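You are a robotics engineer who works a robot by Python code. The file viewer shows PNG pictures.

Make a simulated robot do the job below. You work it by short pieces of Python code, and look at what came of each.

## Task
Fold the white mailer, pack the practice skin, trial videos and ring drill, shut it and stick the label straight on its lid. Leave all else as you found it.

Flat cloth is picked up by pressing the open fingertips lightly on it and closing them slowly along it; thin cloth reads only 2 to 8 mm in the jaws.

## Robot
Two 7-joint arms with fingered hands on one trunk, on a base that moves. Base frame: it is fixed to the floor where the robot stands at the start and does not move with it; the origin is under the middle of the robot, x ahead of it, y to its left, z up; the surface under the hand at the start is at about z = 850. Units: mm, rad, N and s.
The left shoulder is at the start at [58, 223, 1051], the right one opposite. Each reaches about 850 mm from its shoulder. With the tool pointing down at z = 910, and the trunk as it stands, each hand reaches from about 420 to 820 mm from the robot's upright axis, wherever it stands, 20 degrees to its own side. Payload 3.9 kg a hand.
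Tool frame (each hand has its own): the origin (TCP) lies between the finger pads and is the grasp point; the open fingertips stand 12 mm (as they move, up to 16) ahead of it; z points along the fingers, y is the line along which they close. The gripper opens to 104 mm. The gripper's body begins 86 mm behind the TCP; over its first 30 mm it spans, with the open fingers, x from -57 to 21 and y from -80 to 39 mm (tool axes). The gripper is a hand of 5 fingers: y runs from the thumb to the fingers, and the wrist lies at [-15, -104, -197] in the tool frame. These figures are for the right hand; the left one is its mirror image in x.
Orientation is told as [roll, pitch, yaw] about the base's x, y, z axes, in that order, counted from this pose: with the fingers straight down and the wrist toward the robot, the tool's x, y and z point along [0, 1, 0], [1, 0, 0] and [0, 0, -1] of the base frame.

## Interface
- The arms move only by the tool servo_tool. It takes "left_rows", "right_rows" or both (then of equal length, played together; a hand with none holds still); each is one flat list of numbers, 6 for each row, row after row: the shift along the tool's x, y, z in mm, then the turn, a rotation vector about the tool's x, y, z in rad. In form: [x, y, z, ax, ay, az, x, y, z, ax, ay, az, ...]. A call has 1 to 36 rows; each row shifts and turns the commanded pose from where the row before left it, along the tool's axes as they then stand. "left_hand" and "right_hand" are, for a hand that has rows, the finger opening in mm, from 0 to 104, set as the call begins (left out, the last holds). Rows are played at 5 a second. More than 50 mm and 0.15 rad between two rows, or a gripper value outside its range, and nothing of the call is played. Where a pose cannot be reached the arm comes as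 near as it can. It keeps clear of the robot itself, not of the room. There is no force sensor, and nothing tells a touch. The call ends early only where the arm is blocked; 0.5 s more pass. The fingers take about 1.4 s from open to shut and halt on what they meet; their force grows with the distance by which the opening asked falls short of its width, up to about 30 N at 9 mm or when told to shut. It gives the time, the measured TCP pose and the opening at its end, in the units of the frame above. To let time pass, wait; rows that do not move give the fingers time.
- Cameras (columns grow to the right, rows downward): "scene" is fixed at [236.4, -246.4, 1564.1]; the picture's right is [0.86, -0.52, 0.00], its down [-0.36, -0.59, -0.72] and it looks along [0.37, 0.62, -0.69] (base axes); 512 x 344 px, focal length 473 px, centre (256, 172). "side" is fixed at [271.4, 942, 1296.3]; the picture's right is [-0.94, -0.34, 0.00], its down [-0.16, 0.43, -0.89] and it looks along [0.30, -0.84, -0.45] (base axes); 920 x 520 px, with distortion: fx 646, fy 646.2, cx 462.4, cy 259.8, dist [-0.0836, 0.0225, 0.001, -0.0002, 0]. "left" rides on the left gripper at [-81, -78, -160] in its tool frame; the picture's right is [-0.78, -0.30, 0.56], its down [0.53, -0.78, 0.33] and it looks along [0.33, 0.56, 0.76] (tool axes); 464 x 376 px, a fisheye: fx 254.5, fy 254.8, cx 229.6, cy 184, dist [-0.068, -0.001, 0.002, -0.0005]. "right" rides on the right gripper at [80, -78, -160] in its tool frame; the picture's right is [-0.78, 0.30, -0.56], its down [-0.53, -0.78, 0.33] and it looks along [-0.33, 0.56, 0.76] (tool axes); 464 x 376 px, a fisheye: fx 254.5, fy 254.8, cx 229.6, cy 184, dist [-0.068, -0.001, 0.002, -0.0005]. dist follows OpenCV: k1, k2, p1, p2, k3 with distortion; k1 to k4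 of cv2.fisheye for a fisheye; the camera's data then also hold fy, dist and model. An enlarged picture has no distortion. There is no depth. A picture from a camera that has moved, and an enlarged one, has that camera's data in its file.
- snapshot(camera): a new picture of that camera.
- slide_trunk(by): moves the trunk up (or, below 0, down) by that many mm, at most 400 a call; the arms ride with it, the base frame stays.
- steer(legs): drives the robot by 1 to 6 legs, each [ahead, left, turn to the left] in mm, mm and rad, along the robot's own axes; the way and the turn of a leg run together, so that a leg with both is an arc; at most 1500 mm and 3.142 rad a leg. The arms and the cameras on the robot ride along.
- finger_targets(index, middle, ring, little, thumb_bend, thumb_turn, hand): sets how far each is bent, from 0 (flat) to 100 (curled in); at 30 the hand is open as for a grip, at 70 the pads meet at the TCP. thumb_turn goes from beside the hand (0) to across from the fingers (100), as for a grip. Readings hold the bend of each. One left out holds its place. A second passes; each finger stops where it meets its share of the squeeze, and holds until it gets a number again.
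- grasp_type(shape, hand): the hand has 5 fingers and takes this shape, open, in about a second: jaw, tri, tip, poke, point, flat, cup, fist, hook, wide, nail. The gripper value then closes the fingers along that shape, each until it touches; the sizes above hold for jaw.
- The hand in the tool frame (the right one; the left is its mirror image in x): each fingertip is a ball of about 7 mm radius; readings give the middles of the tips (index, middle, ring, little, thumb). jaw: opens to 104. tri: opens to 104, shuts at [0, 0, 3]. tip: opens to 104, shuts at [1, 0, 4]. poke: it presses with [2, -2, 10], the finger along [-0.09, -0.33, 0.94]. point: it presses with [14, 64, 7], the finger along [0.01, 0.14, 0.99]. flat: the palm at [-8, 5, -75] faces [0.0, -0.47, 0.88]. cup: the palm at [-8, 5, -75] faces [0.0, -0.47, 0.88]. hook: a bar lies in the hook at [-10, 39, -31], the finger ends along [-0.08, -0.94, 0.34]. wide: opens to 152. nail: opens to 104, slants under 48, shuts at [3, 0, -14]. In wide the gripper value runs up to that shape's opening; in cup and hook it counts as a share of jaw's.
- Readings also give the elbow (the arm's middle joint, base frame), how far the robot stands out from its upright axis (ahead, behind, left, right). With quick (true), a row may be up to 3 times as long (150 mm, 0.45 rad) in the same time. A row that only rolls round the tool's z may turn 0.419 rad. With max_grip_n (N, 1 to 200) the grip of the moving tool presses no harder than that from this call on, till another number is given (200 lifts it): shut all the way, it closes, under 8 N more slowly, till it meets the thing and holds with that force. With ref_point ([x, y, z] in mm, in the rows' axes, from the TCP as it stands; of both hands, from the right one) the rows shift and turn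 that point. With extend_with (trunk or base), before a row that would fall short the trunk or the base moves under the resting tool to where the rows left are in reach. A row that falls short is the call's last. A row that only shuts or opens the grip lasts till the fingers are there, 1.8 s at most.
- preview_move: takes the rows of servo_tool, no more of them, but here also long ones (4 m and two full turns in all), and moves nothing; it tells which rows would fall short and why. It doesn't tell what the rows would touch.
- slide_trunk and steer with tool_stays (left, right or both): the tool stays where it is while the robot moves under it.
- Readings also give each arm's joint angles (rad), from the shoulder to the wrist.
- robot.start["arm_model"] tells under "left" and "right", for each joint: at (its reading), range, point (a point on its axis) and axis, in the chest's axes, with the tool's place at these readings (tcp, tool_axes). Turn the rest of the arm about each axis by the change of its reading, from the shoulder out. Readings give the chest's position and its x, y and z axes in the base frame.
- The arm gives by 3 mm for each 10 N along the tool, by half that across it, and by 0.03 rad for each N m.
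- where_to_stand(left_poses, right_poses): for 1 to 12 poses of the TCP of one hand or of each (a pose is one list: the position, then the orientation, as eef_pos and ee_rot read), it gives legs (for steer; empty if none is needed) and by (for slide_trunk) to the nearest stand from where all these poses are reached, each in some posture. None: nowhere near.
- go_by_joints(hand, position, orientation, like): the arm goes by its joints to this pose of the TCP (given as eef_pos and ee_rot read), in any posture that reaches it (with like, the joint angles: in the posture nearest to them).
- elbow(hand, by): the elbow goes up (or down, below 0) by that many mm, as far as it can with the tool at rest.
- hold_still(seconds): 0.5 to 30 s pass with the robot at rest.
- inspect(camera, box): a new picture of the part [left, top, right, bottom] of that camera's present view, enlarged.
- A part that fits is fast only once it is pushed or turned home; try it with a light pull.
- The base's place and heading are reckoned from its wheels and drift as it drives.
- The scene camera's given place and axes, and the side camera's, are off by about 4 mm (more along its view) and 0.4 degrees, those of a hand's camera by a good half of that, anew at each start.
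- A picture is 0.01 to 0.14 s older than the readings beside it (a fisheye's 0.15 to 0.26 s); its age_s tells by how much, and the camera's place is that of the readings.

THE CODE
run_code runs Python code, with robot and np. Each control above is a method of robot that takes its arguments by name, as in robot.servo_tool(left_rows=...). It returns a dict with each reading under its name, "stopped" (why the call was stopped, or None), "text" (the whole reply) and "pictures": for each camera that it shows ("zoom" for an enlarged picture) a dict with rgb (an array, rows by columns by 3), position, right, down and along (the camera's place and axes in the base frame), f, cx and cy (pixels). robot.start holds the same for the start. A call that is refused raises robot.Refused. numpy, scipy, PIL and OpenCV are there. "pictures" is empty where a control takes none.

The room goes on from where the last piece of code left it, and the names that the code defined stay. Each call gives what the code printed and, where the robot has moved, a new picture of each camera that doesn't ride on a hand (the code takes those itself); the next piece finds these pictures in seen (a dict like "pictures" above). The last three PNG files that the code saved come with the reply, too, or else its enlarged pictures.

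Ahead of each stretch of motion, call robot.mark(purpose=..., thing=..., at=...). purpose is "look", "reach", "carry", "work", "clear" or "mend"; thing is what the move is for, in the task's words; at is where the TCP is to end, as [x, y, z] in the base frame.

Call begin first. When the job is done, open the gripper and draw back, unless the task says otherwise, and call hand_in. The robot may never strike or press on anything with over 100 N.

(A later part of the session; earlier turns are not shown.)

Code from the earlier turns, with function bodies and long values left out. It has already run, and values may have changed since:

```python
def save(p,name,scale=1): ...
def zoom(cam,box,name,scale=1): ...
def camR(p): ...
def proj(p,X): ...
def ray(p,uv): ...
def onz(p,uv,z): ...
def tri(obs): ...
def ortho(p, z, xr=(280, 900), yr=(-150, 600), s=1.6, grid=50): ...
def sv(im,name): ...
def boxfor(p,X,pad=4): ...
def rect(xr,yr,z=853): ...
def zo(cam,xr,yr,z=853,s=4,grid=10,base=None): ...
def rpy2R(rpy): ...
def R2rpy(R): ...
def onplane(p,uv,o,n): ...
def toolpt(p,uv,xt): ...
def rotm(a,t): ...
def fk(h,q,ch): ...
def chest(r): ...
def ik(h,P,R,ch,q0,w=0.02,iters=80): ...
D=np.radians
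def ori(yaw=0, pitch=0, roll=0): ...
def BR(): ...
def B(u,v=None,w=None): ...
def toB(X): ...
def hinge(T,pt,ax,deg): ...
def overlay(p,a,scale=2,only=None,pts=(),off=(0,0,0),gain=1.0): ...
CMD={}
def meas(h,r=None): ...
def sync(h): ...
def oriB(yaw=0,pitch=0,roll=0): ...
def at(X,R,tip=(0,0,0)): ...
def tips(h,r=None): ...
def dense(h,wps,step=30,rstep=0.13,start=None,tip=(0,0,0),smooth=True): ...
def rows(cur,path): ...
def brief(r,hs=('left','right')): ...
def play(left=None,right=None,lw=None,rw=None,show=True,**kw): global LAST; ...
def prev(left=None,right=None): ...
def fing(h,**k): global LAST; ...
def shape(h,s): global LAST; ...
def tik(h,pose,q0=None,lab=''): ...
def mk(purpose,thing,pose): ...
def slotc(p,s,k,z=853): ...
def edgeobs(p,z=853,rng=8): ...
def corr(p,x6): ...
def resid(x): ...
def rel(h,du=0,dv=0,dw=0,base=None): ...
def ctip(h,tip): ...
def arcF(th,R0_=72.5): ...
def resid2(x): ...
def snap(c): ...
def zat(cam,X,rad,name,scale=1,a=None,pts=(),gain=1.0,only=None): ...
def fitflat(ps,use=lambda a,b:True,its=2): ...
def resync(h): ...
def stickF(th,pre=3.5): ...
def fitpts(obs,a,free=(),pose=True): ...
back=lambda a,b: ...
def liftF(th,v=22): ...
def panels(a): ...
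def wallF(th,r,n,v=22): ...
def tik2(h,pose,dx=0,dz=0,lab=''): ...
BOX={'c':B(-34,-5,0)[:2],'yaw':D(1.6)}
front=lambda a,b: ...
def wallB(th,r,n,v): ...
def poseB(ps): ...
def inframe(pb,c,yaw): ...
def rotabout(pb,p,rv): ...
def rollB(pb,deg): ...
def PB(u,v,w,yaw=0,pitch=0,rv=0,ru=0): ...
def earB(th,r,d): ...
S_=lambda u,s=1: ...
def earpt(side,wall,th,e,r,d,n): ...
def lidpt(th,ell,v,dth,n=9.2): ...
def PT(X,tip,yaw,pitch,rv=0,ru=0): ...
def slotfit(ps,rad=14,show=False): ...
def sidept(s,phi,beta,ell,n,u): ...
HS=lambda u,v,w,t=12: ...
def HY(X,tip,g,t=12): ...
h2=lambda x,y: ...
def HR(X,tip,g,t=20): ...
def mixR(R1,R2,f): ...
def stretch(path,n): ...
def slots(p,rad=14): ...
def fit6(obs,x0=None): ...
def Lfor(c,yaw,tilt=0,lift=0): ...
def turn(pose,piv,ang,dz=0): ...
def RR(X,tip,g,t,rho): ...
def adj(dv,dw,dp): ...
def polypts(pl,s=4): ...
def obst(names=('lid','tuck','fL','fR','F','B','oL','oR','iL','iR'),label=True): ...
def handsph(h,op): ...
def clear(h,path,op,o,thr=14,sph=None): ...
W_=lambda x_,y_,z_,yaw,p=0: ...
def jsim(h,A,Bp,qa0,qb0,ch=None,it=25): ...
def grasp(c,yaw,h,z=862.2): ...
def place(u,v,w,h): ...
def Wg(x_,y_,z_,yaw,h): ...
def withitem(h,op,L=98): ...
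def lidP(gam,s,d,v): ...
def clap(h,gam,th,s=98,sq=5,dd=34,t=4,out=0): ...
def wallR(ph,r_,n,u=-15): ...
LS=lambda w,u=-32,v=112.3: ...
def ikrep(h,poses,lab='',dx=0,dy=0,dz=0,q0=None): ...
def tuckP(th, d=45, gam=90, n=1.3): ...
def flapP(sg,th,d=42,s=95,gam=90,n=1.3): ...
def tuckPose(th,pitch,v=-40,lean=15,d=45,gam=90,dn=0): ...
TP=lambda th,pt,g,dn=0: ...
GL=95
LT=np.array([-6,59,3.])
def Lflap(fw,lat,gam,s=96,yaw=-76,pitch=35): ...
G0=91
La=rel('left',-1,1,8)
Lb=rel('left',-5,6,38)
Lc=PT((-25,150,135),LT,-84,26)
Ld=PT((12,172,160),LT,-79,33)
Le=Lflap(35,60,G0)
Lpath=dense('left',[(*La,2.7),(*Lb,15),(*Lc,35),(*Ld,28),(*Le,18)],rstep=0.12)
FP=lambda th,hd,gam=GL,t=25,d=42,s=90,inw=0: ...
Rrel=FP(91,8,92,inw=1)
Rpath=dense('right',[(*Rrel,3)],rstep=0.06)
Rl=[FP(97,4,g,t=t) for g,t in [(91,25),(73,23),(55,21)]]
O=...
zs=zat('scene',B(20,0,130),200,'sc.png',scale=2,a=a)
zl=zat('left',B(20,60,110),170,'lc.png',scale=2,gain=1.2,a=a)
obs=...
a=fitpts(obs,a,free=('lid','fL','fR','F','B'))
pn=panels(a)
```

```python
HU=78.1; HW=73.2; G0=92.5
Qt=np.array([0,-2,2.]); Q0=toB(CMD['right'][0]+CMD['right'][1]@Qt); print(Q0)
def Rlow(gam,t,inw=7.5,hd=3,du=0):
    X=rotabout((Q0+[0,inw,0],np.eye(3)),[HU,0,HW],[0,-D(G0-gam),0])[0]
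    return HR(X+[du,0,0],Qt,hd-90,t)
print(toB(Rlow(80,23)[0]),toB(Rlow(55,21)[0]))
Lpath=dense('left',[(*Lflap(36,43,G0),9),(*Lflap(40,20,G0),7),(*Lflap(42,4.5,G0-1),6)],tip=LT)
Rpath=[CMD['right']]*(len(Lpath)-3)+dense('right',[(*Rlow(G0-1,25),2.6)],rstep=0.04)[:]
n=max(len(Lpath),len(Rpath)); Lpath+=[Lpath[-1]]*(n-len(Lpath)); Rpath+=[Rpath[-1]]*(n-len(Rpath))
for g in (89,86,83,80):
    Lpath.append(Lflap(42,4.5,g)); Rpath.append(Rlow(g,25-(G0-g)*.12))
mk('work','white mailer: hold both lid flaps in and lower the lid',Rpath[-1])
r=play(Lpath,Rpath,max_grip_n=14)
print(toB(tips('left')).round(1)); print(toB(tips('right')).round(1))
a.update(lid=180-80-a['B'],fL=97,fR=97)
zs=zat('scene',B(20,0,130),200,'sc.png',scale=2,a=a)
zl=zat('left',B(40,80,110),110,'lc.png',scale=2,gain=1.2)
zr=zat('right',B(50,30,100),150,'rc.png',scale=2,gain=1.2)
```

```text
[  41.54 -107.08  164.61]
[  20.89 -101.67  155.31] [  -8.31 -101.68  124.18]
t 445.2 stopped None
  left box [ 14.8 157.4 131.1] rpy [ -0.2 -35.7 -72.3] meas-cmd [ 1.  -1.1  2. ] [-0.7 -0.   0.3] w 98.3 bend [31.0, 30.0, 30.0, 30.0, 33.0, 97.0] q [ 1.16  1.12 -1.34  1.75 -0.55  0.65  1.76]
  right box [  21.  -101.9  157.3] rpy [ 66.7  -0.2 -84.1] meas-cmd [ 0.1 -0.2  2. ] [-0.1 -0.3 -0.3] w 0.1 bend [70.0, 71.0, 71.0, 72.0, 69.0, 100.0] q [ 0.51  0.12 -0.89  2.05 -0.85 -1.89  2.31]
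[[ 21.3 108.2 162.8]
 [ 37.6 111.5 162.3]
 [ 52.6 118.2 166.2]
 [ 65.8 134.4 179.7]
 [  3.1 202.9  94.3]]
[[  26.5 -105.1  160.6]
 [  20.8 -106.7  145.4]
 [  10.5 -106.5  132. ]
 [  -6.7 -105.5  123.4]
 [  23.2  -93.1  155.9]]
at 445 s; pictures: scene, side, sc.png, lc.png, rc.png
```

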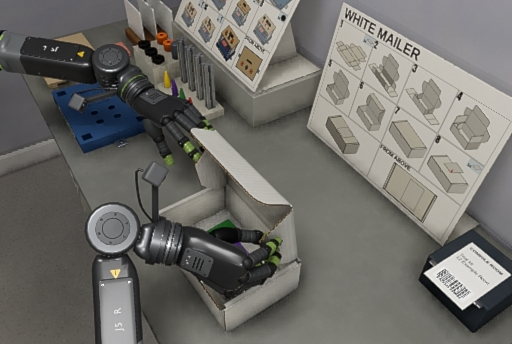

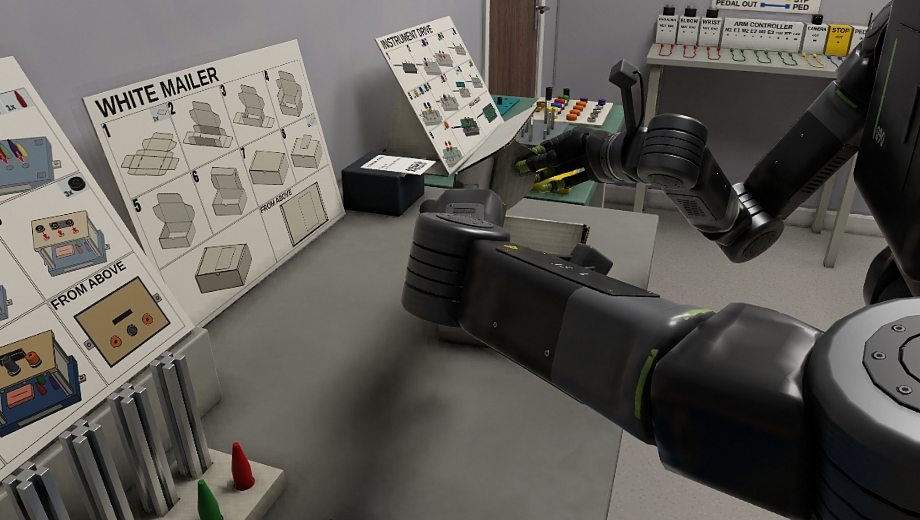

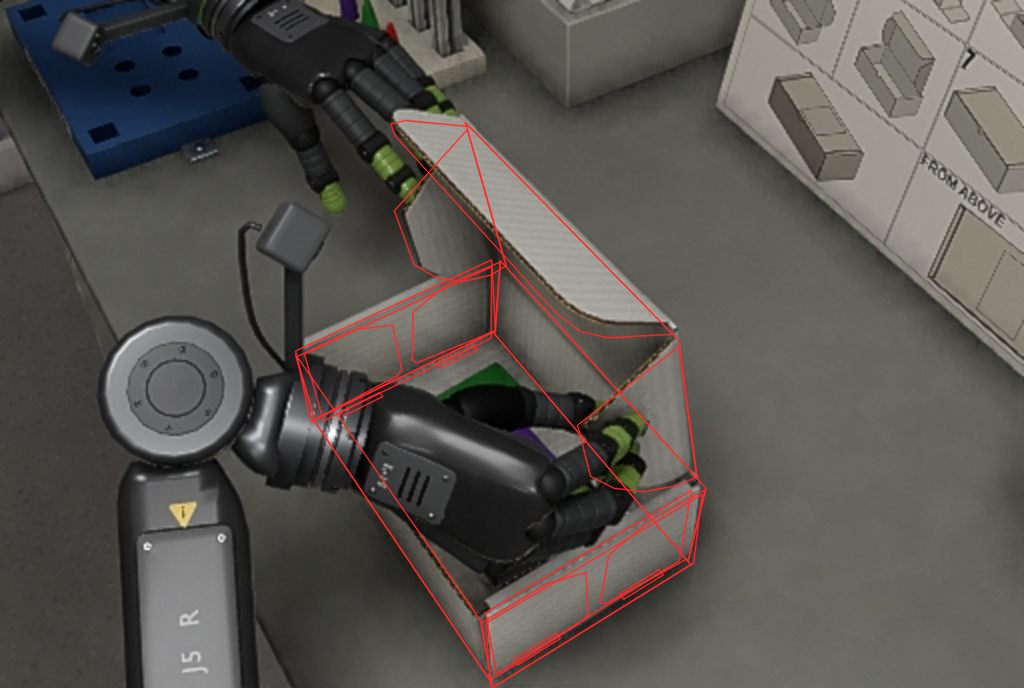

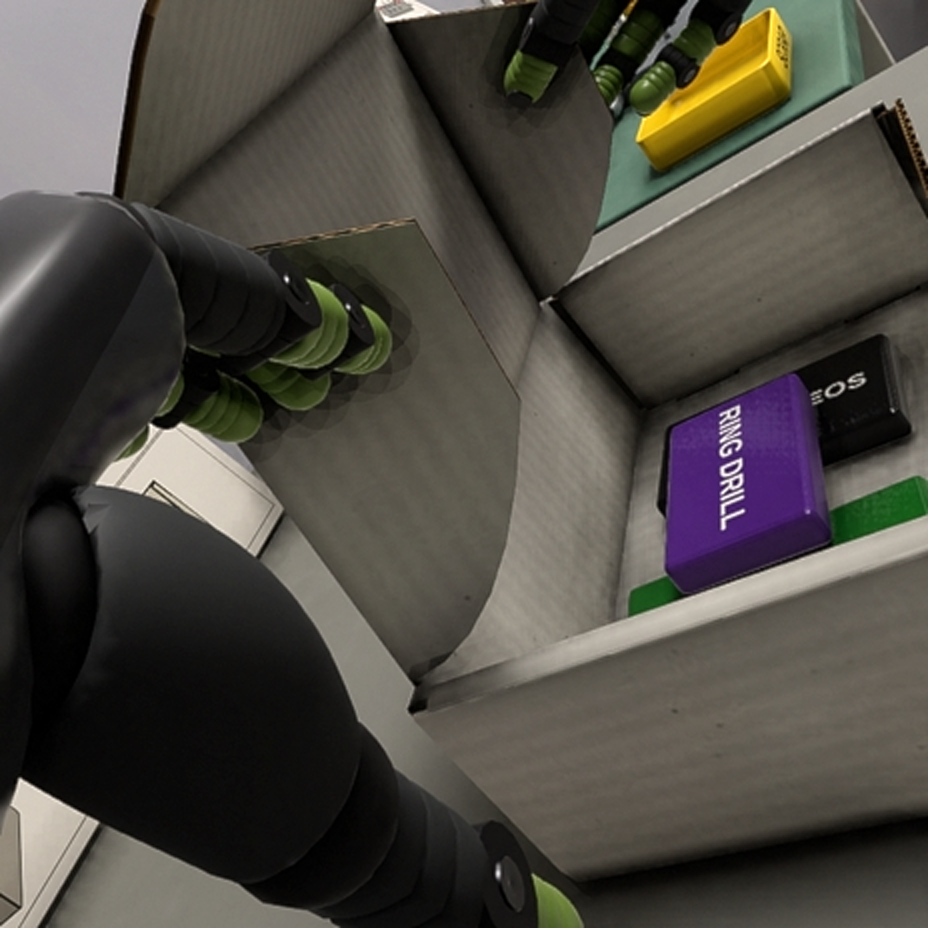

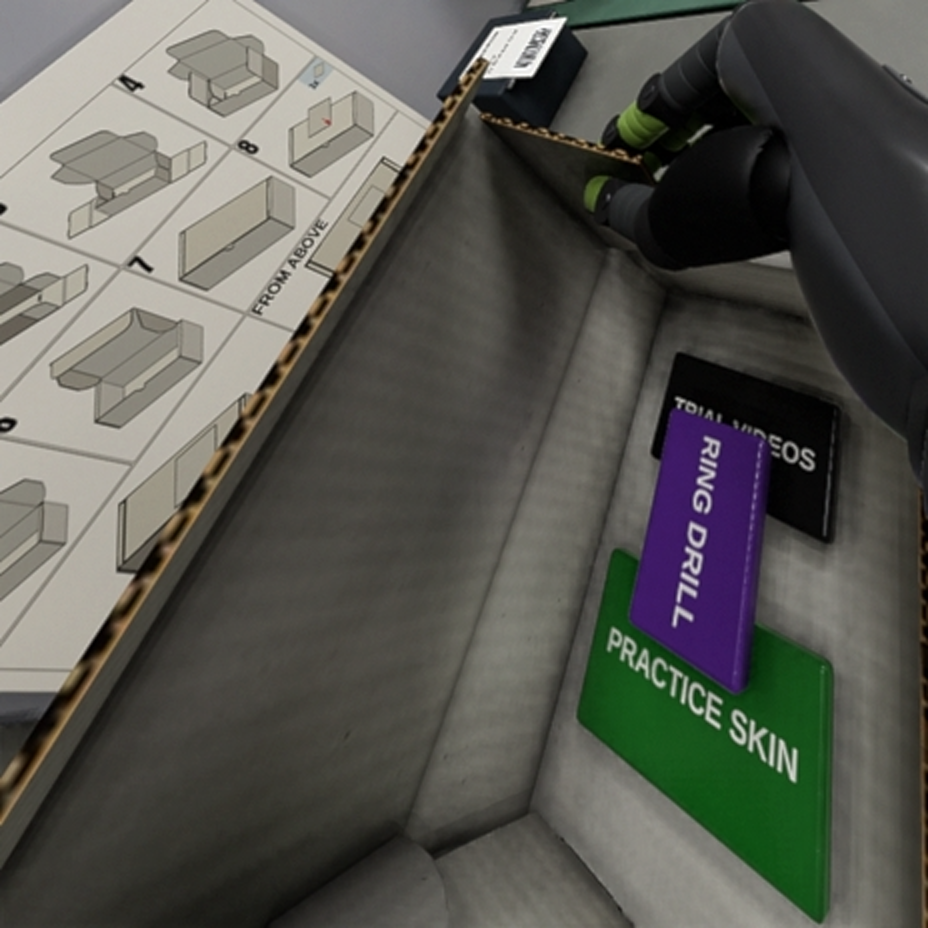

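```python
obs=[(zl,h2(415,220),'fL',5),(zl,h2(521,400),'fL',4),(zl,h2(386,22),'lid',1),(zl,h2(542,302),'lid',0),(zl,h2(415,683),'lid',3),(zl,h2(898,101),'F',1),(zl,h2(611,118),'fR',4),
(zs,h2(463,114),'lid',2),(zs,h2(674,326),'lid',1),(zs,h2(401,211),'fL',5),(zs,h2(588,419),'fR',5),(zs,h2(297,350),'F',2),(zs,h2(480,614),'F',1),(zs,h2(489,680),'base',0),(zs,h2(697,478),'lid',0),(zr,h2(643,161),'fR',5),(zr,h2(480,110),'lid',1),(zr,h2(408,838),'lid',3)]
a=fitpts(obs,a,free=('lid','fL','fR','F','B'))
pn=panels(a); print(pn['lid'].round(1)); print(toB(tips('left'))[0],toB(CMD['right'][0]+CMD['right'][1]@Qt),pn['fL'][5],pn['fR'][5])
```

```text
box [450.3 213.1] 3.55 {'lid': np.float64(17.0), 'fL': np.float64(104.5), 'fR': np.float64(90.3), 'F': np.float64(90.5), 'B': np.float64(81.9)} [2.6 0.9 8.9 2.7 2.4 5.2 0.6 2.1 3.  0.6 4.6 2.6 0.7 2.6 4.2 1.5 4.1 4. ]
[[  80.8 -104.2   72.9]
 [  59.2 -104.2  210.1]
 [  59.2  104.2  210.1]
 [  80.8  104.2   72.9]]
[ 25.33 103.49 162.82] [  25.51 -104.32  154.53] [  4.09  88.63 174.35] [   2.14 -103.88  174.05]
at 445 s; pictures: none, as the robot has not moved
```

```python
BOX.update(c=np.array([454.,208.7]),yaw=D(3.23))
Lpath=[];Rpath=[]
for g,inw in [(79.5,9.5),(78,11.5),(75,12),(72,12),(69,12),(66,12)]:
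    Lpath.append(Lflap(42,5.5,g)); Rpath.append(Rlow(g,25-(G0-g)*.14,inw=inw,hd=1))
mk('work','white mailer: hold both lid flaps in and lower the lid',Rpath[-1])
r=play(Lpath,Rpath)
print(toB(tips('left')).round(1)); print(toB(tips('right')).round(1))
a.update(B=83,F=87,lid=180-67-83,fL=102,fR=98)
zs=zat('scene',B(20,0,110),180,'sc.png',scale=2,a=a)
zl=zat('left',B(40,60,100),110,'lc.png',scale=2,gain=1.3)
zs2=zat('scene',B(40,-108,90),70,'sc2.png',scale=2,gain=1.2)
```

```text
t 447.0 stopped None
  left box [ -6.1 158.9 112.6] rpy [ -0.2 -35.5 -72.4] meas-cmd [-0.5 -0.6  0.2] [-0.5  0.   0.2] w 98.3 bend [31.0, 30.0, 30.0, 30.0, 33.0, 97.0] q [ 1.09  1.15 -1.34  1.8  -0.53  0.61  1.7 ]
  right box [  2.7 -98.6 141.1] rpy [ 69.2  -0.2 -86.1] meas-cmd [-0.  -1.5  1.7] [-0.1 -0.5 -0.3] w 0.1 bend [70.0, 71.0, 71.0, 72.0, 69.0, 100.0] q [ 0.43  0.11 -0.93  2.05 -0.96 -1.88  2.38]
[[  0.4 111.2 142.2]
 [ 17.3 113.  143.8]
 [ 31.7 119.4 147.5]
 [ 45.  135.6 161.1]
 [-17.7 204.5  76. ]]
[[   8.6 -102.7  143.5]
 [   2.9 -102.7  130.2]
 [  -7.9 -102.   114.9]
 [ -23.6 -101.3  106. ]
 [   5.3  -90.   139.9]]
at 447 s; pictures: scene, side, sc.png, lc.png, sc2.png
```

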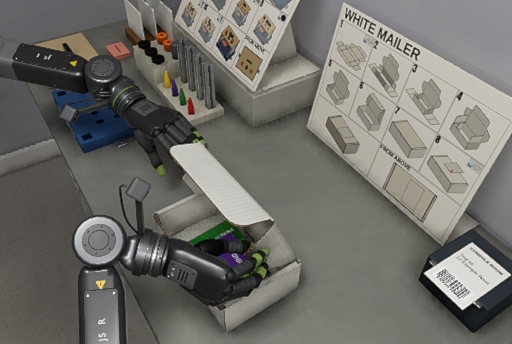

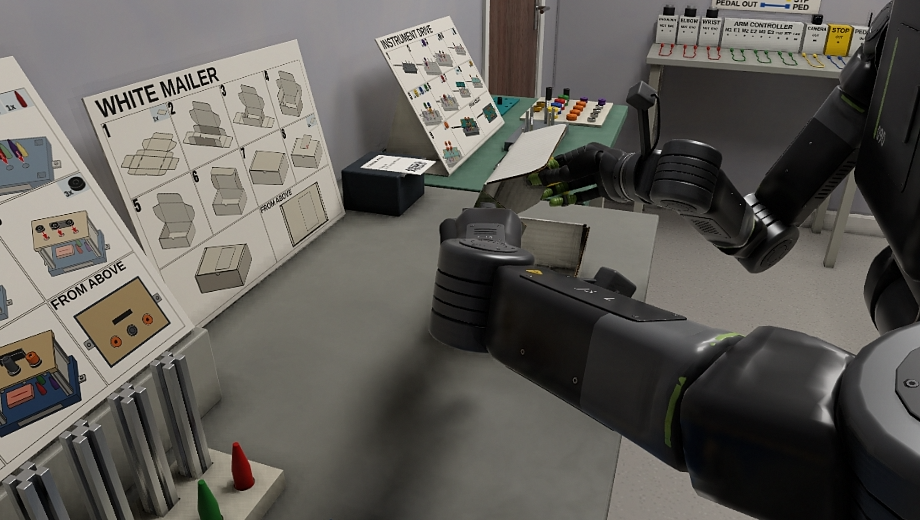

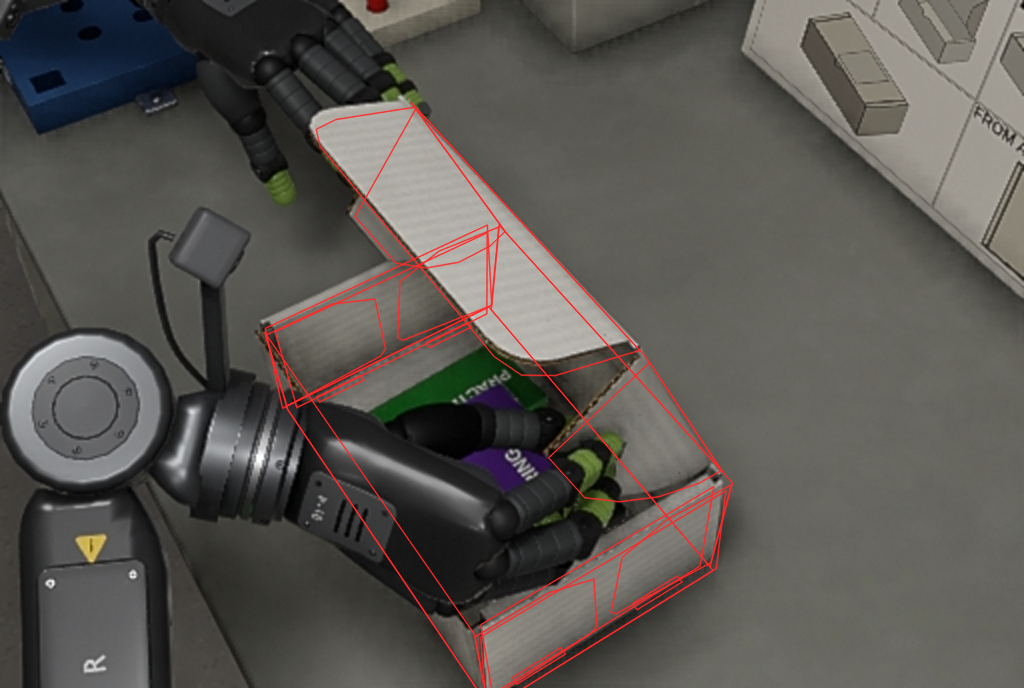

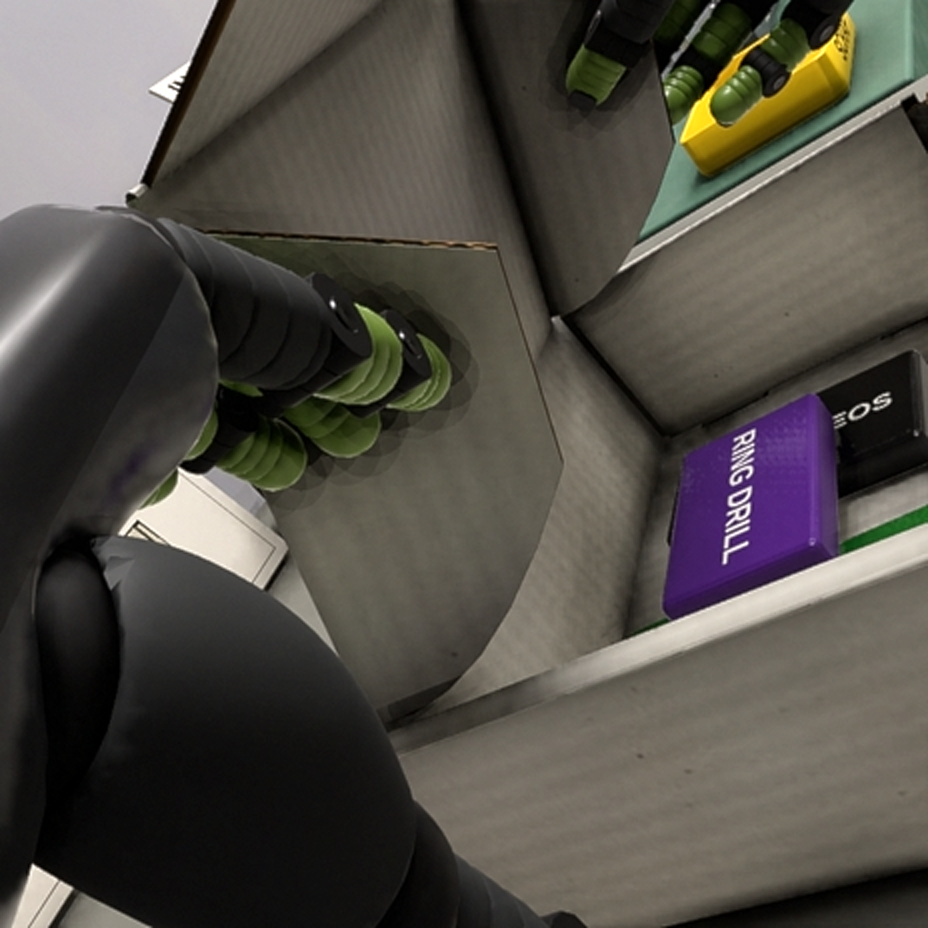

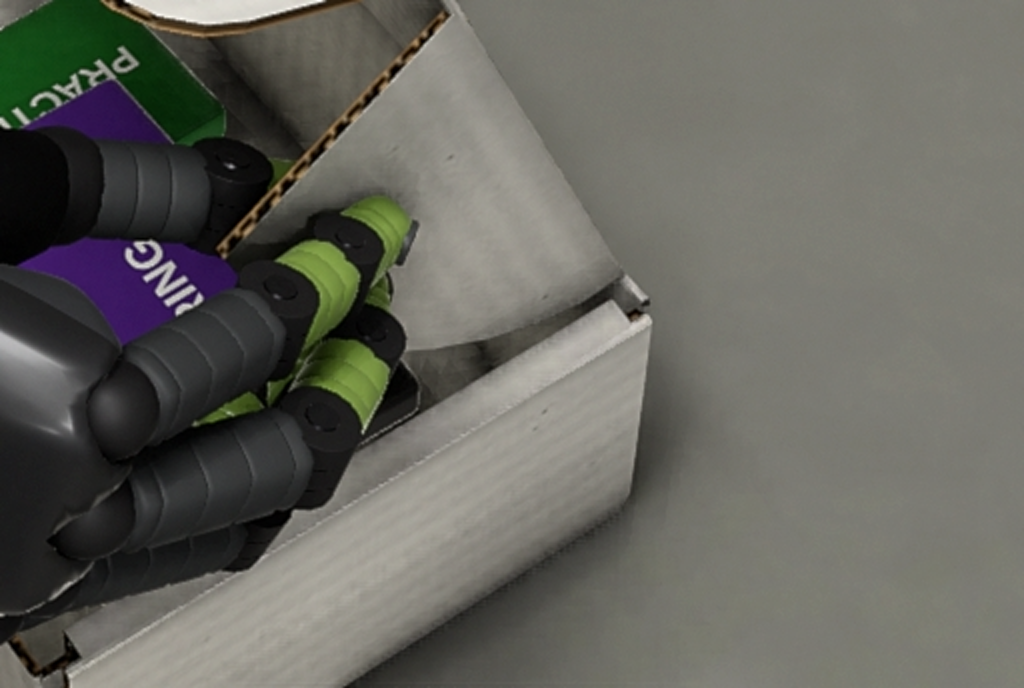

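```python
Lpath=[];Rpath=[]
for g,t in [(63,21.6),(60,22.2),(57,22.8),(54,23.4),(51.5,24)]:
    Lpath.append(Lflap(42,7,g)); Rpath.append(Rlow(g,t,inw=12,hd=1))
mk('work','white mailer: hold both lid flaps in and lower the lid',Rpath[-1])
r=play(Lpath,Rpath)
print(toB(tips('left')).round(1)); print(toB(tips('right')).round(1))
a.update(lid=180-54-83)
zs=zat('scene',B(10,0,100),170,'sc.png',scale=2)
zl=zat('left',B(20,60,100),120,'lc.png',scale=2,gain=1.3)
zd=zat('side',B(0,0,110),150,'sd.png',scale=1,gain=1.2)
```

```text
t 449.1 stopped None
  left box [-21.  158.4  91.6] rpy [ -0.2 -35.4 -72.4] meas-cmd [-0.2 -2.6  0.8] [-0.4  0.   0.3] w 100.8 bend [31.0, 30.0, 30.0, 30.0, 30.0, 97.0] q [ 1.02  1.17 -1.33  1.83 -0.51  0.59  1.63]
  right box [-12.6 -99.4 119.7] rpy [ 66.3   0.1 -85.7] meas-cmd [-1.4 -2.3  0.7] [ 0.1 -0.3  0.1] w 0.1 bend [70.0, 71.0, 72.0, 72.0, 68.0, 100.0] q [ 0.38  0.12 -0.94  2.06 -0.96 -1.89  2.37]
[[-14.  108.8 122.9]
 [  2.7 113.2 123.5]
 [ 16.8 119.  126.5]
 [ 30.  135.2 140.1]
 [-32.7 204.1  55. ]]
[[  -7.4 -102.6  123.1]
 [ -12.7 -103.   107.9]
 [ -24.5 -100.1   95.1]
 [ -40.7 -102.2   86. ]
 [ -10.2  -90.8  118.4]]
at 449 s; pictures: scene, side, sc.png, lc.png, sd.png
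```

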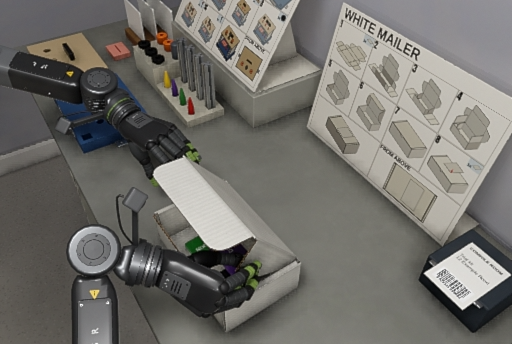

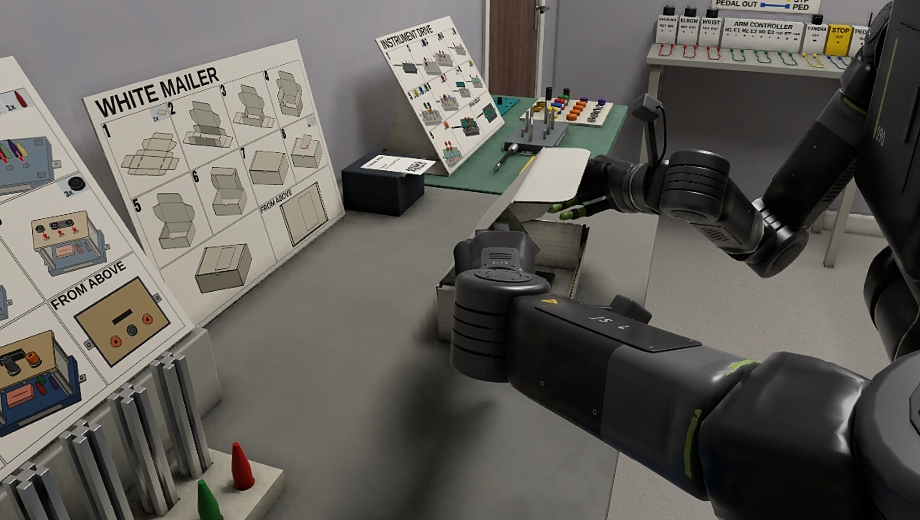

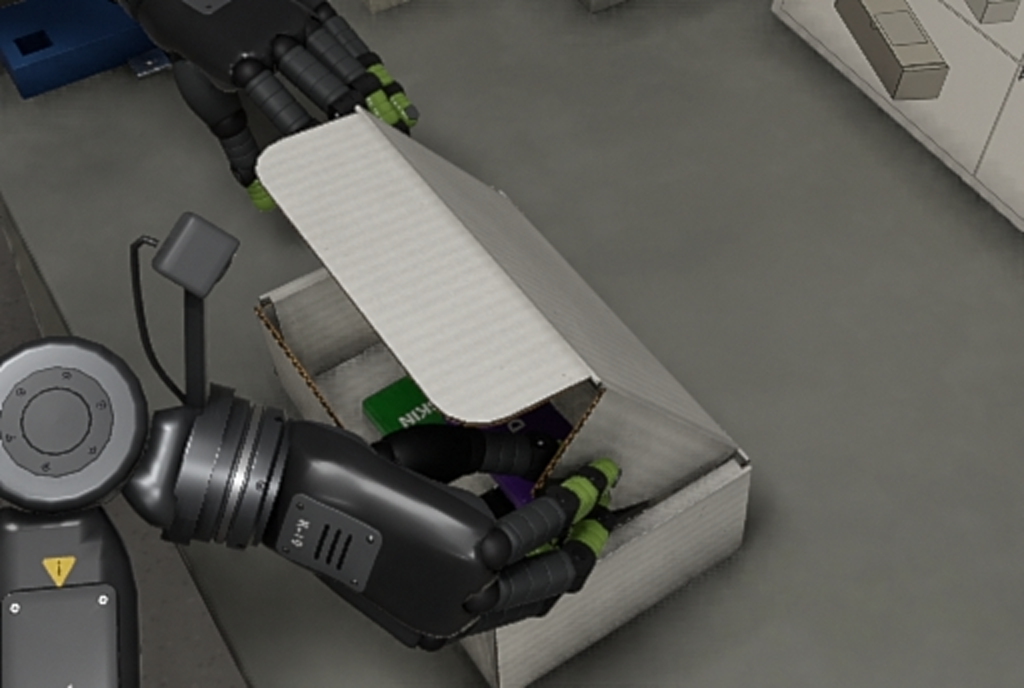

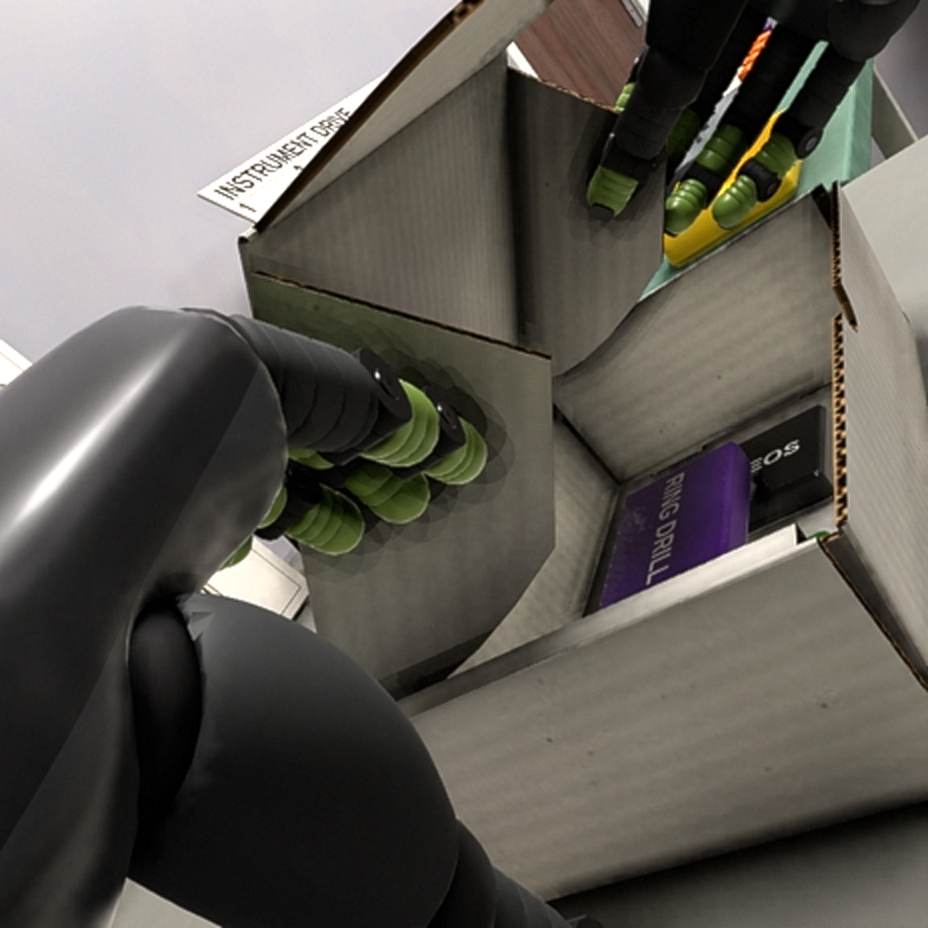

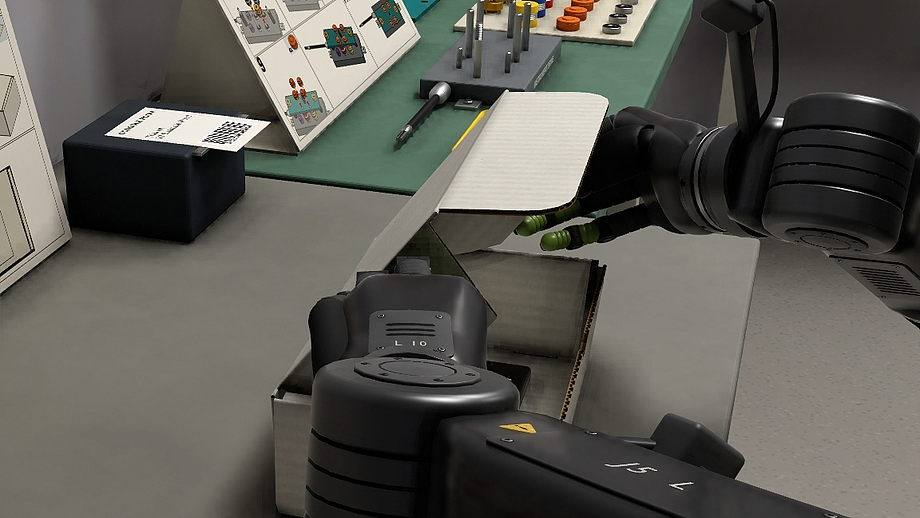

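```python
obs=[(zl,h2(243,238),'lid',2),(zl,h2(507,52),'lid',1),(zl,h2(551,356),'fL',5),(zl,h2(836,184),'F',1),(zl,h2(838,535),'F',2),(zl,h2(555,376),'lid',0),
(zs,h2(358,109),'lid',2),(zs,h2(599,383),'lid',1),(zs,h2(257,307),'F',2),(zs,h2(737,449),'lid',0),(zs,h2(496,191),'lid',3),(zs,h2(743,541),'base',3),(zs,h2(458,418),'tuck',3),(zs,h2(257,172),'tuck',4),
(zd,(438,210),'lid',2),(zd,(504,90),'lid',1),(zd,(605,266),'F',1),(zd,(577,192),'tuck',4),(zd,(608,101),'tuck',3),(zd,(496,316),'fL',5)]
a=fitpts(obs,a,free=('lid','fL','tuck','F','B'))
pn=panels(a); print(pn['lid'].round(1),pn['tuck'][3].round(1),pn['F'][1]); print('gamma',180-a['lid']-a['B'])
sv(overlay(zd,a,1),'sd.png'); sv(overlay(zs,a,2),'sc.png')
```

```text
box [464.9 215.6] 3.76 {'lid': np.float64(27.4), 'fL': np.float64(93.9), 'tuck': np.float64(50.8), 'F': np.float64(76.6), 'B': np.float64(97.6)} [ 3.1  5.2  2.7  1.8  2.9 15.   2.   0.8  0.9  3.2  7.6  4.5 11.1  3.   1.7  3.4  1.5  1.3  2.5  3.3]
[[  61.3 -104.2   73. ]
 [ -18.3 -104.2  186.8]
 [ -18.3  104.2  186.8]
 [  61.3  104.2   73. ]] [-83.5 -80.4 191.6] [ -87.43 -112.29   72.45]
gamma 55.03001161833832
at 449 s; pictures: sd.png, sc.png
```

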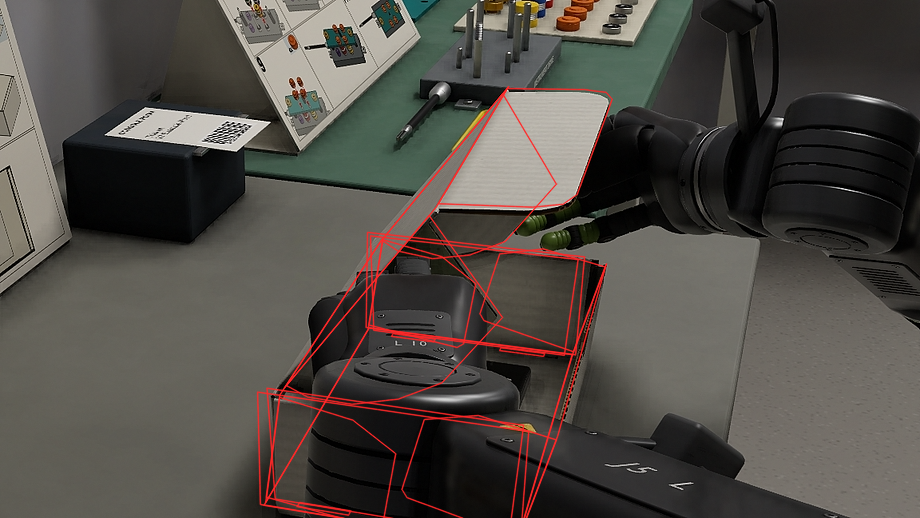

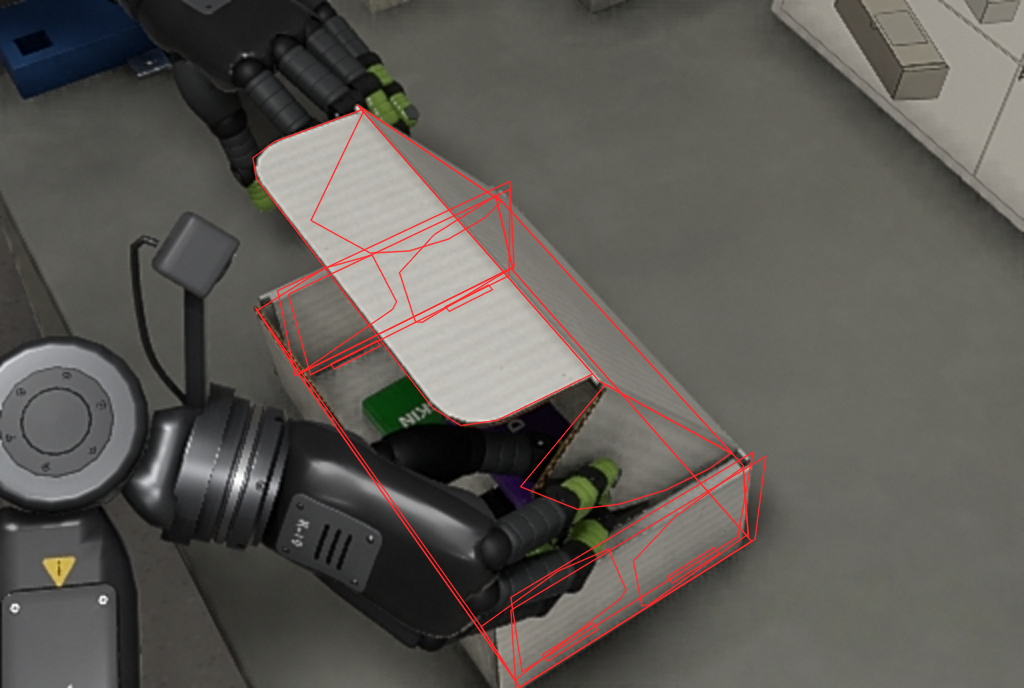

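```python
BOX.update(c=np.array([454.,211.]),yaw=D(3.3)); a.update(F=85,B=85,lid=40)
obs2=[o for i,o in enumerate(obs) if i not in (5,11,12)]+[(zs,h2(743,541),None,(73,-117,2)),(zs,h2(750,466),None,(73,-117,75)),(zs,h2(497,631),None,(-73,-117,75)),(zd,(273,399),None,(73,117,75)),(zl,h2(818,541),None,(-73,117,75))]
a=fitpts(obs2,a,free=('lid','fL','tuck','F','B'))
pn=panels(a); print(pn['lid'].round(1),pn['tuck'][3].round(1),pn['F'][1]); G=180-a['lid']-a['B']; print('gamma',G)
HU,HW=pn['lid'][0][0],pn['lid'][0][2]
print(toB(tips('left')).round(1)); print(toB(tips('right')).round(1))
```

```text
box [455.1 216.9] 4.23 {'lid': np.float64(40.5), 'fL': np.float64(101.8), 'tuck': np.float64(45.5), 'F': np.float64(84.2), 'B': np.float64(86.5)} [1.2 3.3 1.1 3.3 3.6 2.  1.1 2.6 1.9 6.2 1.9 1.7 1.6 2.3 0.7 2.1 2.  3.3 1.4 4.5 0.6 1.8]
[[  75.1 -104.2   73.5]
 [  -8.5 -104.2  184.4]
 [  -8.5  104.2  184.4]
 [  75.1  104.2   73.5]] [-73.4 -80.4 192.9] [ -77.94 -112.29   74.06]
gamma 52.978505846603824
[[-13.7 100.9 122.9]
 [  3.  105.  123.5]
 [ 17.2 110.5 126.5]
 [ 30.7 126.5 140.1]
 [-30.8 196.5  55. ]]
[[ -10.8 -110.6  123.1]
 [ -16.2 -110.9  107.9]
 [ -27.9 -107.8   95.1]
 [ -44.2 -109.6   86. ]
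 [ -13.5  -98.8  118.4]]
at 449 s; pictures: none, as the robot has not moved
```

```python
BOX.update(c=np.array([455.,214.]),yaw=D(3.9)); HU,HW=75.5,73.5; G=53.5
Llid=lambda gam,s,d,v,yaw=-80,pitch=30: PT(lidP(gam,s,d,v),LT,yaw,pitch)
Lpath=dense('left',[(*Llid(G,96,38,124,-77,35),9),(*Llid(G,102,4,127,-78,34),18),(*Llid(G,108,-20,114),16),(*Llid(G,108,-18,82),17),(*Llid(G,108,-10.5,74),5)],tip=LT)
O=obst(names=('tuck','lid','F','oL','iL','fL')); clear('left',Lpath[2:],104,O,thr=8)
Ra=rel('right',-1,-1,3)
Rb=HR((-55,-108,131),(0,0,0),8-90,24); Rc=HR((-100,-128,146),(0,0,0),24-90,27)
Rpath=dense('right',[(*Ra,0.9),(*Rb,15),(*Rc,20)])
O=obst(names=('tuck','lid','F','oR','iR','fR')); clear('right',Rpath[4:],36,O,thr=10)
print(robot.preview_move(right_rows=rows(CMD['right'],Rpath))['text'][:200]); print(robot.preview_move(left_rows=rows(CMD['left'],Lpath))['text'][:200])
mk('reach','white mailer, lid',Lpath[-1])
r=play(Lpath)
print(toB(tips('left')).round(1))
zs=zat('scene',B(10,0,100),170,'sc.png',scale=2)
zl=zat('left',B(20,80,100),120,'lc.png',scale=2,gain=1.3)
```

```text
left 10 {('lid', 'tip'): (3.4, 9)}
right 6 {('fR', 'thumb'): (7.3, 1)}
right hand would fall short: row 10 (row 10: joint 4 at its end (1 is at the shoulder); short by 15.0 mm and 0.07 rad; the last pose is in reach with the trunk moved by 50.0 mm; with extend_with the r
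every row is in reach
left fingertips at the last pose, as now bent (base frame): [[471.0, 288.0, 1018.0], [488.0, 293.0, 1018.0], [503.0, 298.0, 1020.0], [516.0, 313.0, 1036.0], [451.0, 390.0, 959.0]
t 452.3 stopped None
  left box [ 17.1 125.3 139.1] rpy [ -0.3 -30.4 -75.6] meas-cmd [ 0.6 -1.5 -0.6] [-0.4  0.2  0.4] w 100.3 bend [31.0, 30.0, 30.0, 30.0, 30.0, 97.0] q [ 1.32  1.04 -1.45  1.73 -0.68  0.67  1.93]
[[ 20.2  73.8 167.6]
 [ 38.1  76.  166.5]
 [ 52.6  80.6 169.6]
 [ 67.2  94.6 184.2]
 [  8.7 174.4 107.5]]
at 452 s; pictures: scene, side, sc.png, lc.png
```

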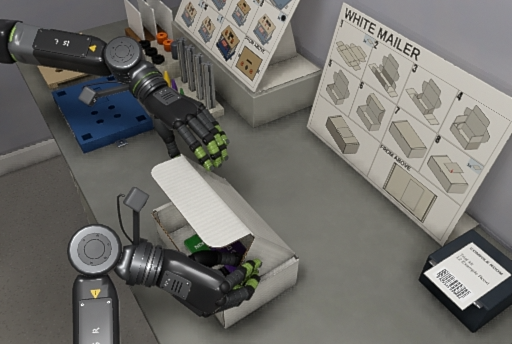

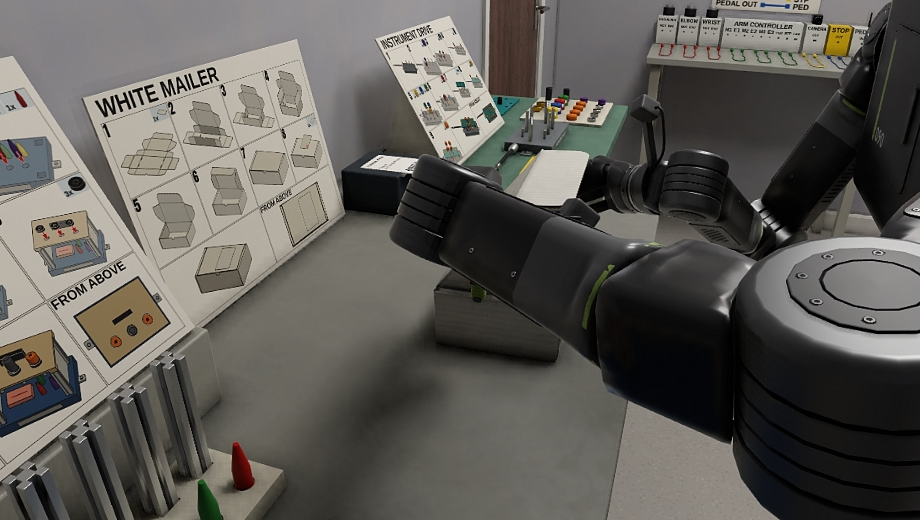

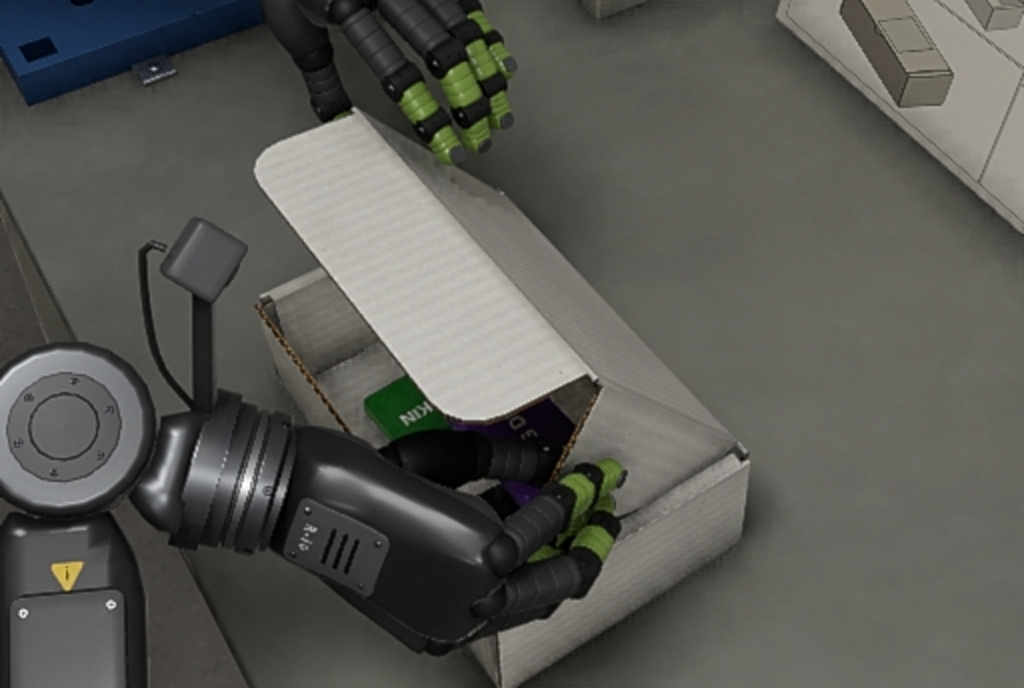

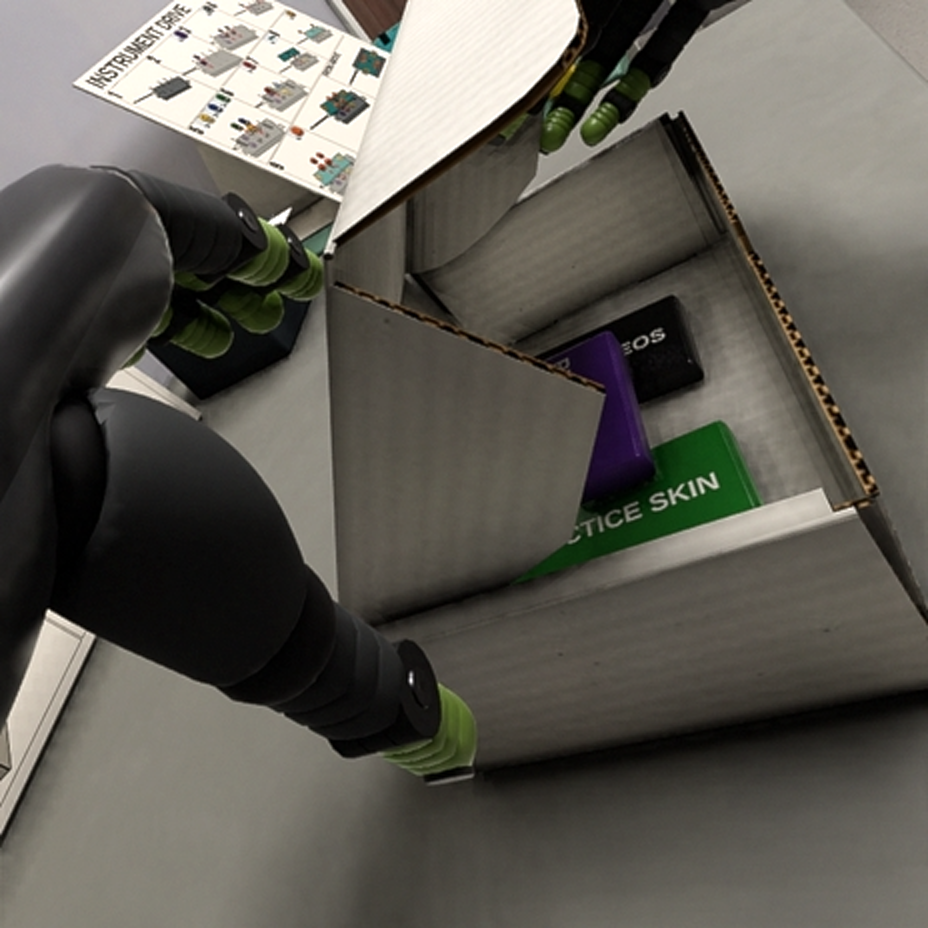

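```python
BOX.update(c=np.array([455.,216.]),yaw=D(3.9))
RTH=np.array([0,-52,3.])   # right thumb tip at opening 90
def Rth(gam,th,dc,v=-5,pitch=17,n=10,yaw=0): return PT(tuckP(th,dc,gam,n)+[0,v,0],RTH,yaw,pitch)
RA=Rth(44,46,50,n=32)
Ra=rel('right',-1,-1,3)
W1=HR((-56,-108,129),(0,0,0),5-90,25); W2=HR((-64,-146,141),(0,0,0),4-90,33)
W3=(B(-45,-165,195),mixR(W2[1],RA[1],.3)); W4=(B(-25,-105,240),mixR(W2[1],RA[1],.68))
Rpath=dense('right',[(*Ra,0.9),(*W1,14),(*W2,20)])
O=obst(names=('tuck','lid','F','oR','iR','fR')); clear('right',Rpath[4:],36,O,thr=10)
R2path=dense('right',[(*W3,28),(*W4,35),(*RA,30)],start=Rpath[-1])
clear('right',R2path,90,O,thr=16)
print(robot.preview_move(right_rows=rows(CMD['right'],Rpath+R2path))['text'][:400])
ikrep('right',[W1,W2,W3,W4,RA,Rth(40,46,50),Rth(34,100,42),Rth(21,100,41)])
```

```text
right 6 {('fR', 'thumb'): (6.7, 1)}
right 14 {('tuck', 'thumb'): (-0.2, 13)}
every row is in reach
right fingertips at the last pose, as now bent (base frame): [[432.0, 215.0, 1065.0], [435.0, 198.0, 1065.0], [431.0, 182.0, 1068.0], [430.0, 167.0, 1080.0], [420.0, 207.0, 1062.0]]
 0 ok 0.26 [ 0.02 -0.09 -0.74  2.25 -1.18 -1.55  2.07] el [ 22.  28. 863.] wr [ 208.  179. 1049.]
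 1 ok 0.15 [ 0.06 -0.12 -0.63  2.36 -1.08 -1.66  1.81] el [ 37.  38. 866.] wr [ 215.  146. 1086.]
 2 ok 0.03 [ 0.28 -0.07 -0.45  2.49 -0.73 -1.74  1.16] el [109.  19. 877.] wr [ 226.   87. 1148.]
 3 ok 0.03 [ 0.61 -0.12 -0.45  2.38 -0.43 -1.98  0.63] el [206.  32. 928.] wr [ 254.  104. 1219.]
 4 ok 0.29 [ 1.68  0.37 -1.51  2.17  0.74 -1.72  1.64] el [ 323. -115. 1215.] wr [ 273.  184. 1227.]
 5 ok 0.31 [ 1.87  0.34 -1.8   2.2   0.78 -1.55  1.88] el [ 316. -106. 1268.] wr [ 266.  183. 1194.]
 6 ok 0.37 [ 1.64  0.36 -1.77  2.14  0.57 -1.58  1.79] el [ 325. -111. 1196.] wr [ 282.  184. 1143.]
 7 ok 0.38 [ 1.48  0.37 -1.73  2.14  0.44 -1.62  1.75] el [ 322. -113. 1149.] wr [ 276.  184. 1111.]
at 452 s; pictures: scene, side
```

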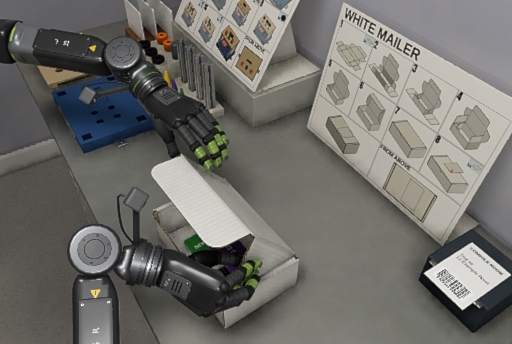

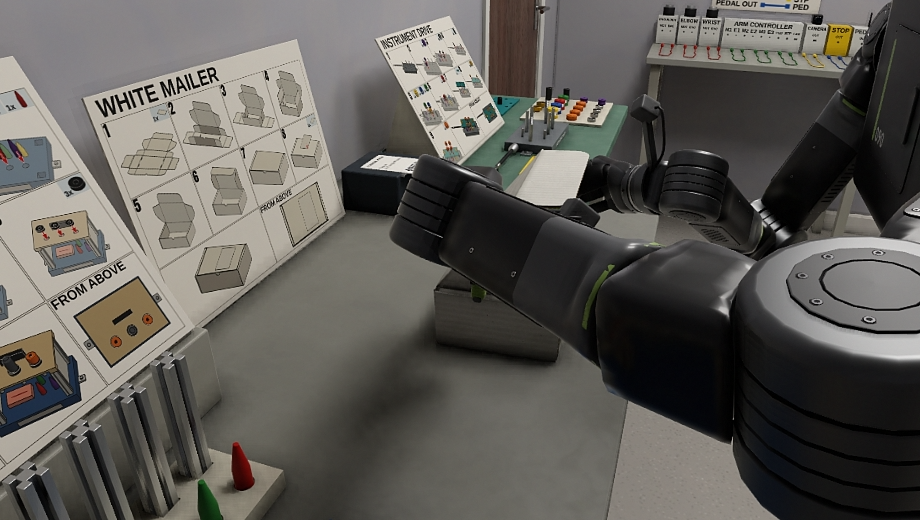

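```python
mk('clear','white mailer, right lid flap',Rpath[-1])
r=play(right=Rpath,rw=36,max_grip_n=200)
print(toB(tips('left')).round(1)); print(toB(tips('right')).round(1))
zs=zat('scene',B(10,0,100),170,'sc.png',scale=2)
zl=zat('left',B(20,80,100),120,'lc.png',scale=2,gain=1.3)
```

```text
t 456.0 stopped None
  right box [ -63.3 -146.7  140.8] rpy [ 57.   -0.3 -82. ] meas-cmd [ 0.7 -0.7 -0.2] [-0.3 -0.   0.1] w 34.5 bend [56.0, 56.0, 56.0, 56.0, 57.0, 100.0] q [ 0.22  0.09 -0.76  2.36 -0.96 -1.9   1.97]
[[ 18.6  79.1 159.1]
 [ 38.4  74.1 166.5]
 [ 52.9  78.7 169.6]
 [ 67.5  92.7 184.1]
 [  8.  173.5 107.7]]
[[ -55.3 -171.2  143.6]
 [ -63.6 -171.9  129.3]
 [ -76.6 -174.   118.3]
 [ -93.9 -177.2  112.8]
 [ -62.3 -121.   139.6]]
at 456 s; pictures: scene, side, sc.png, lc.png
```

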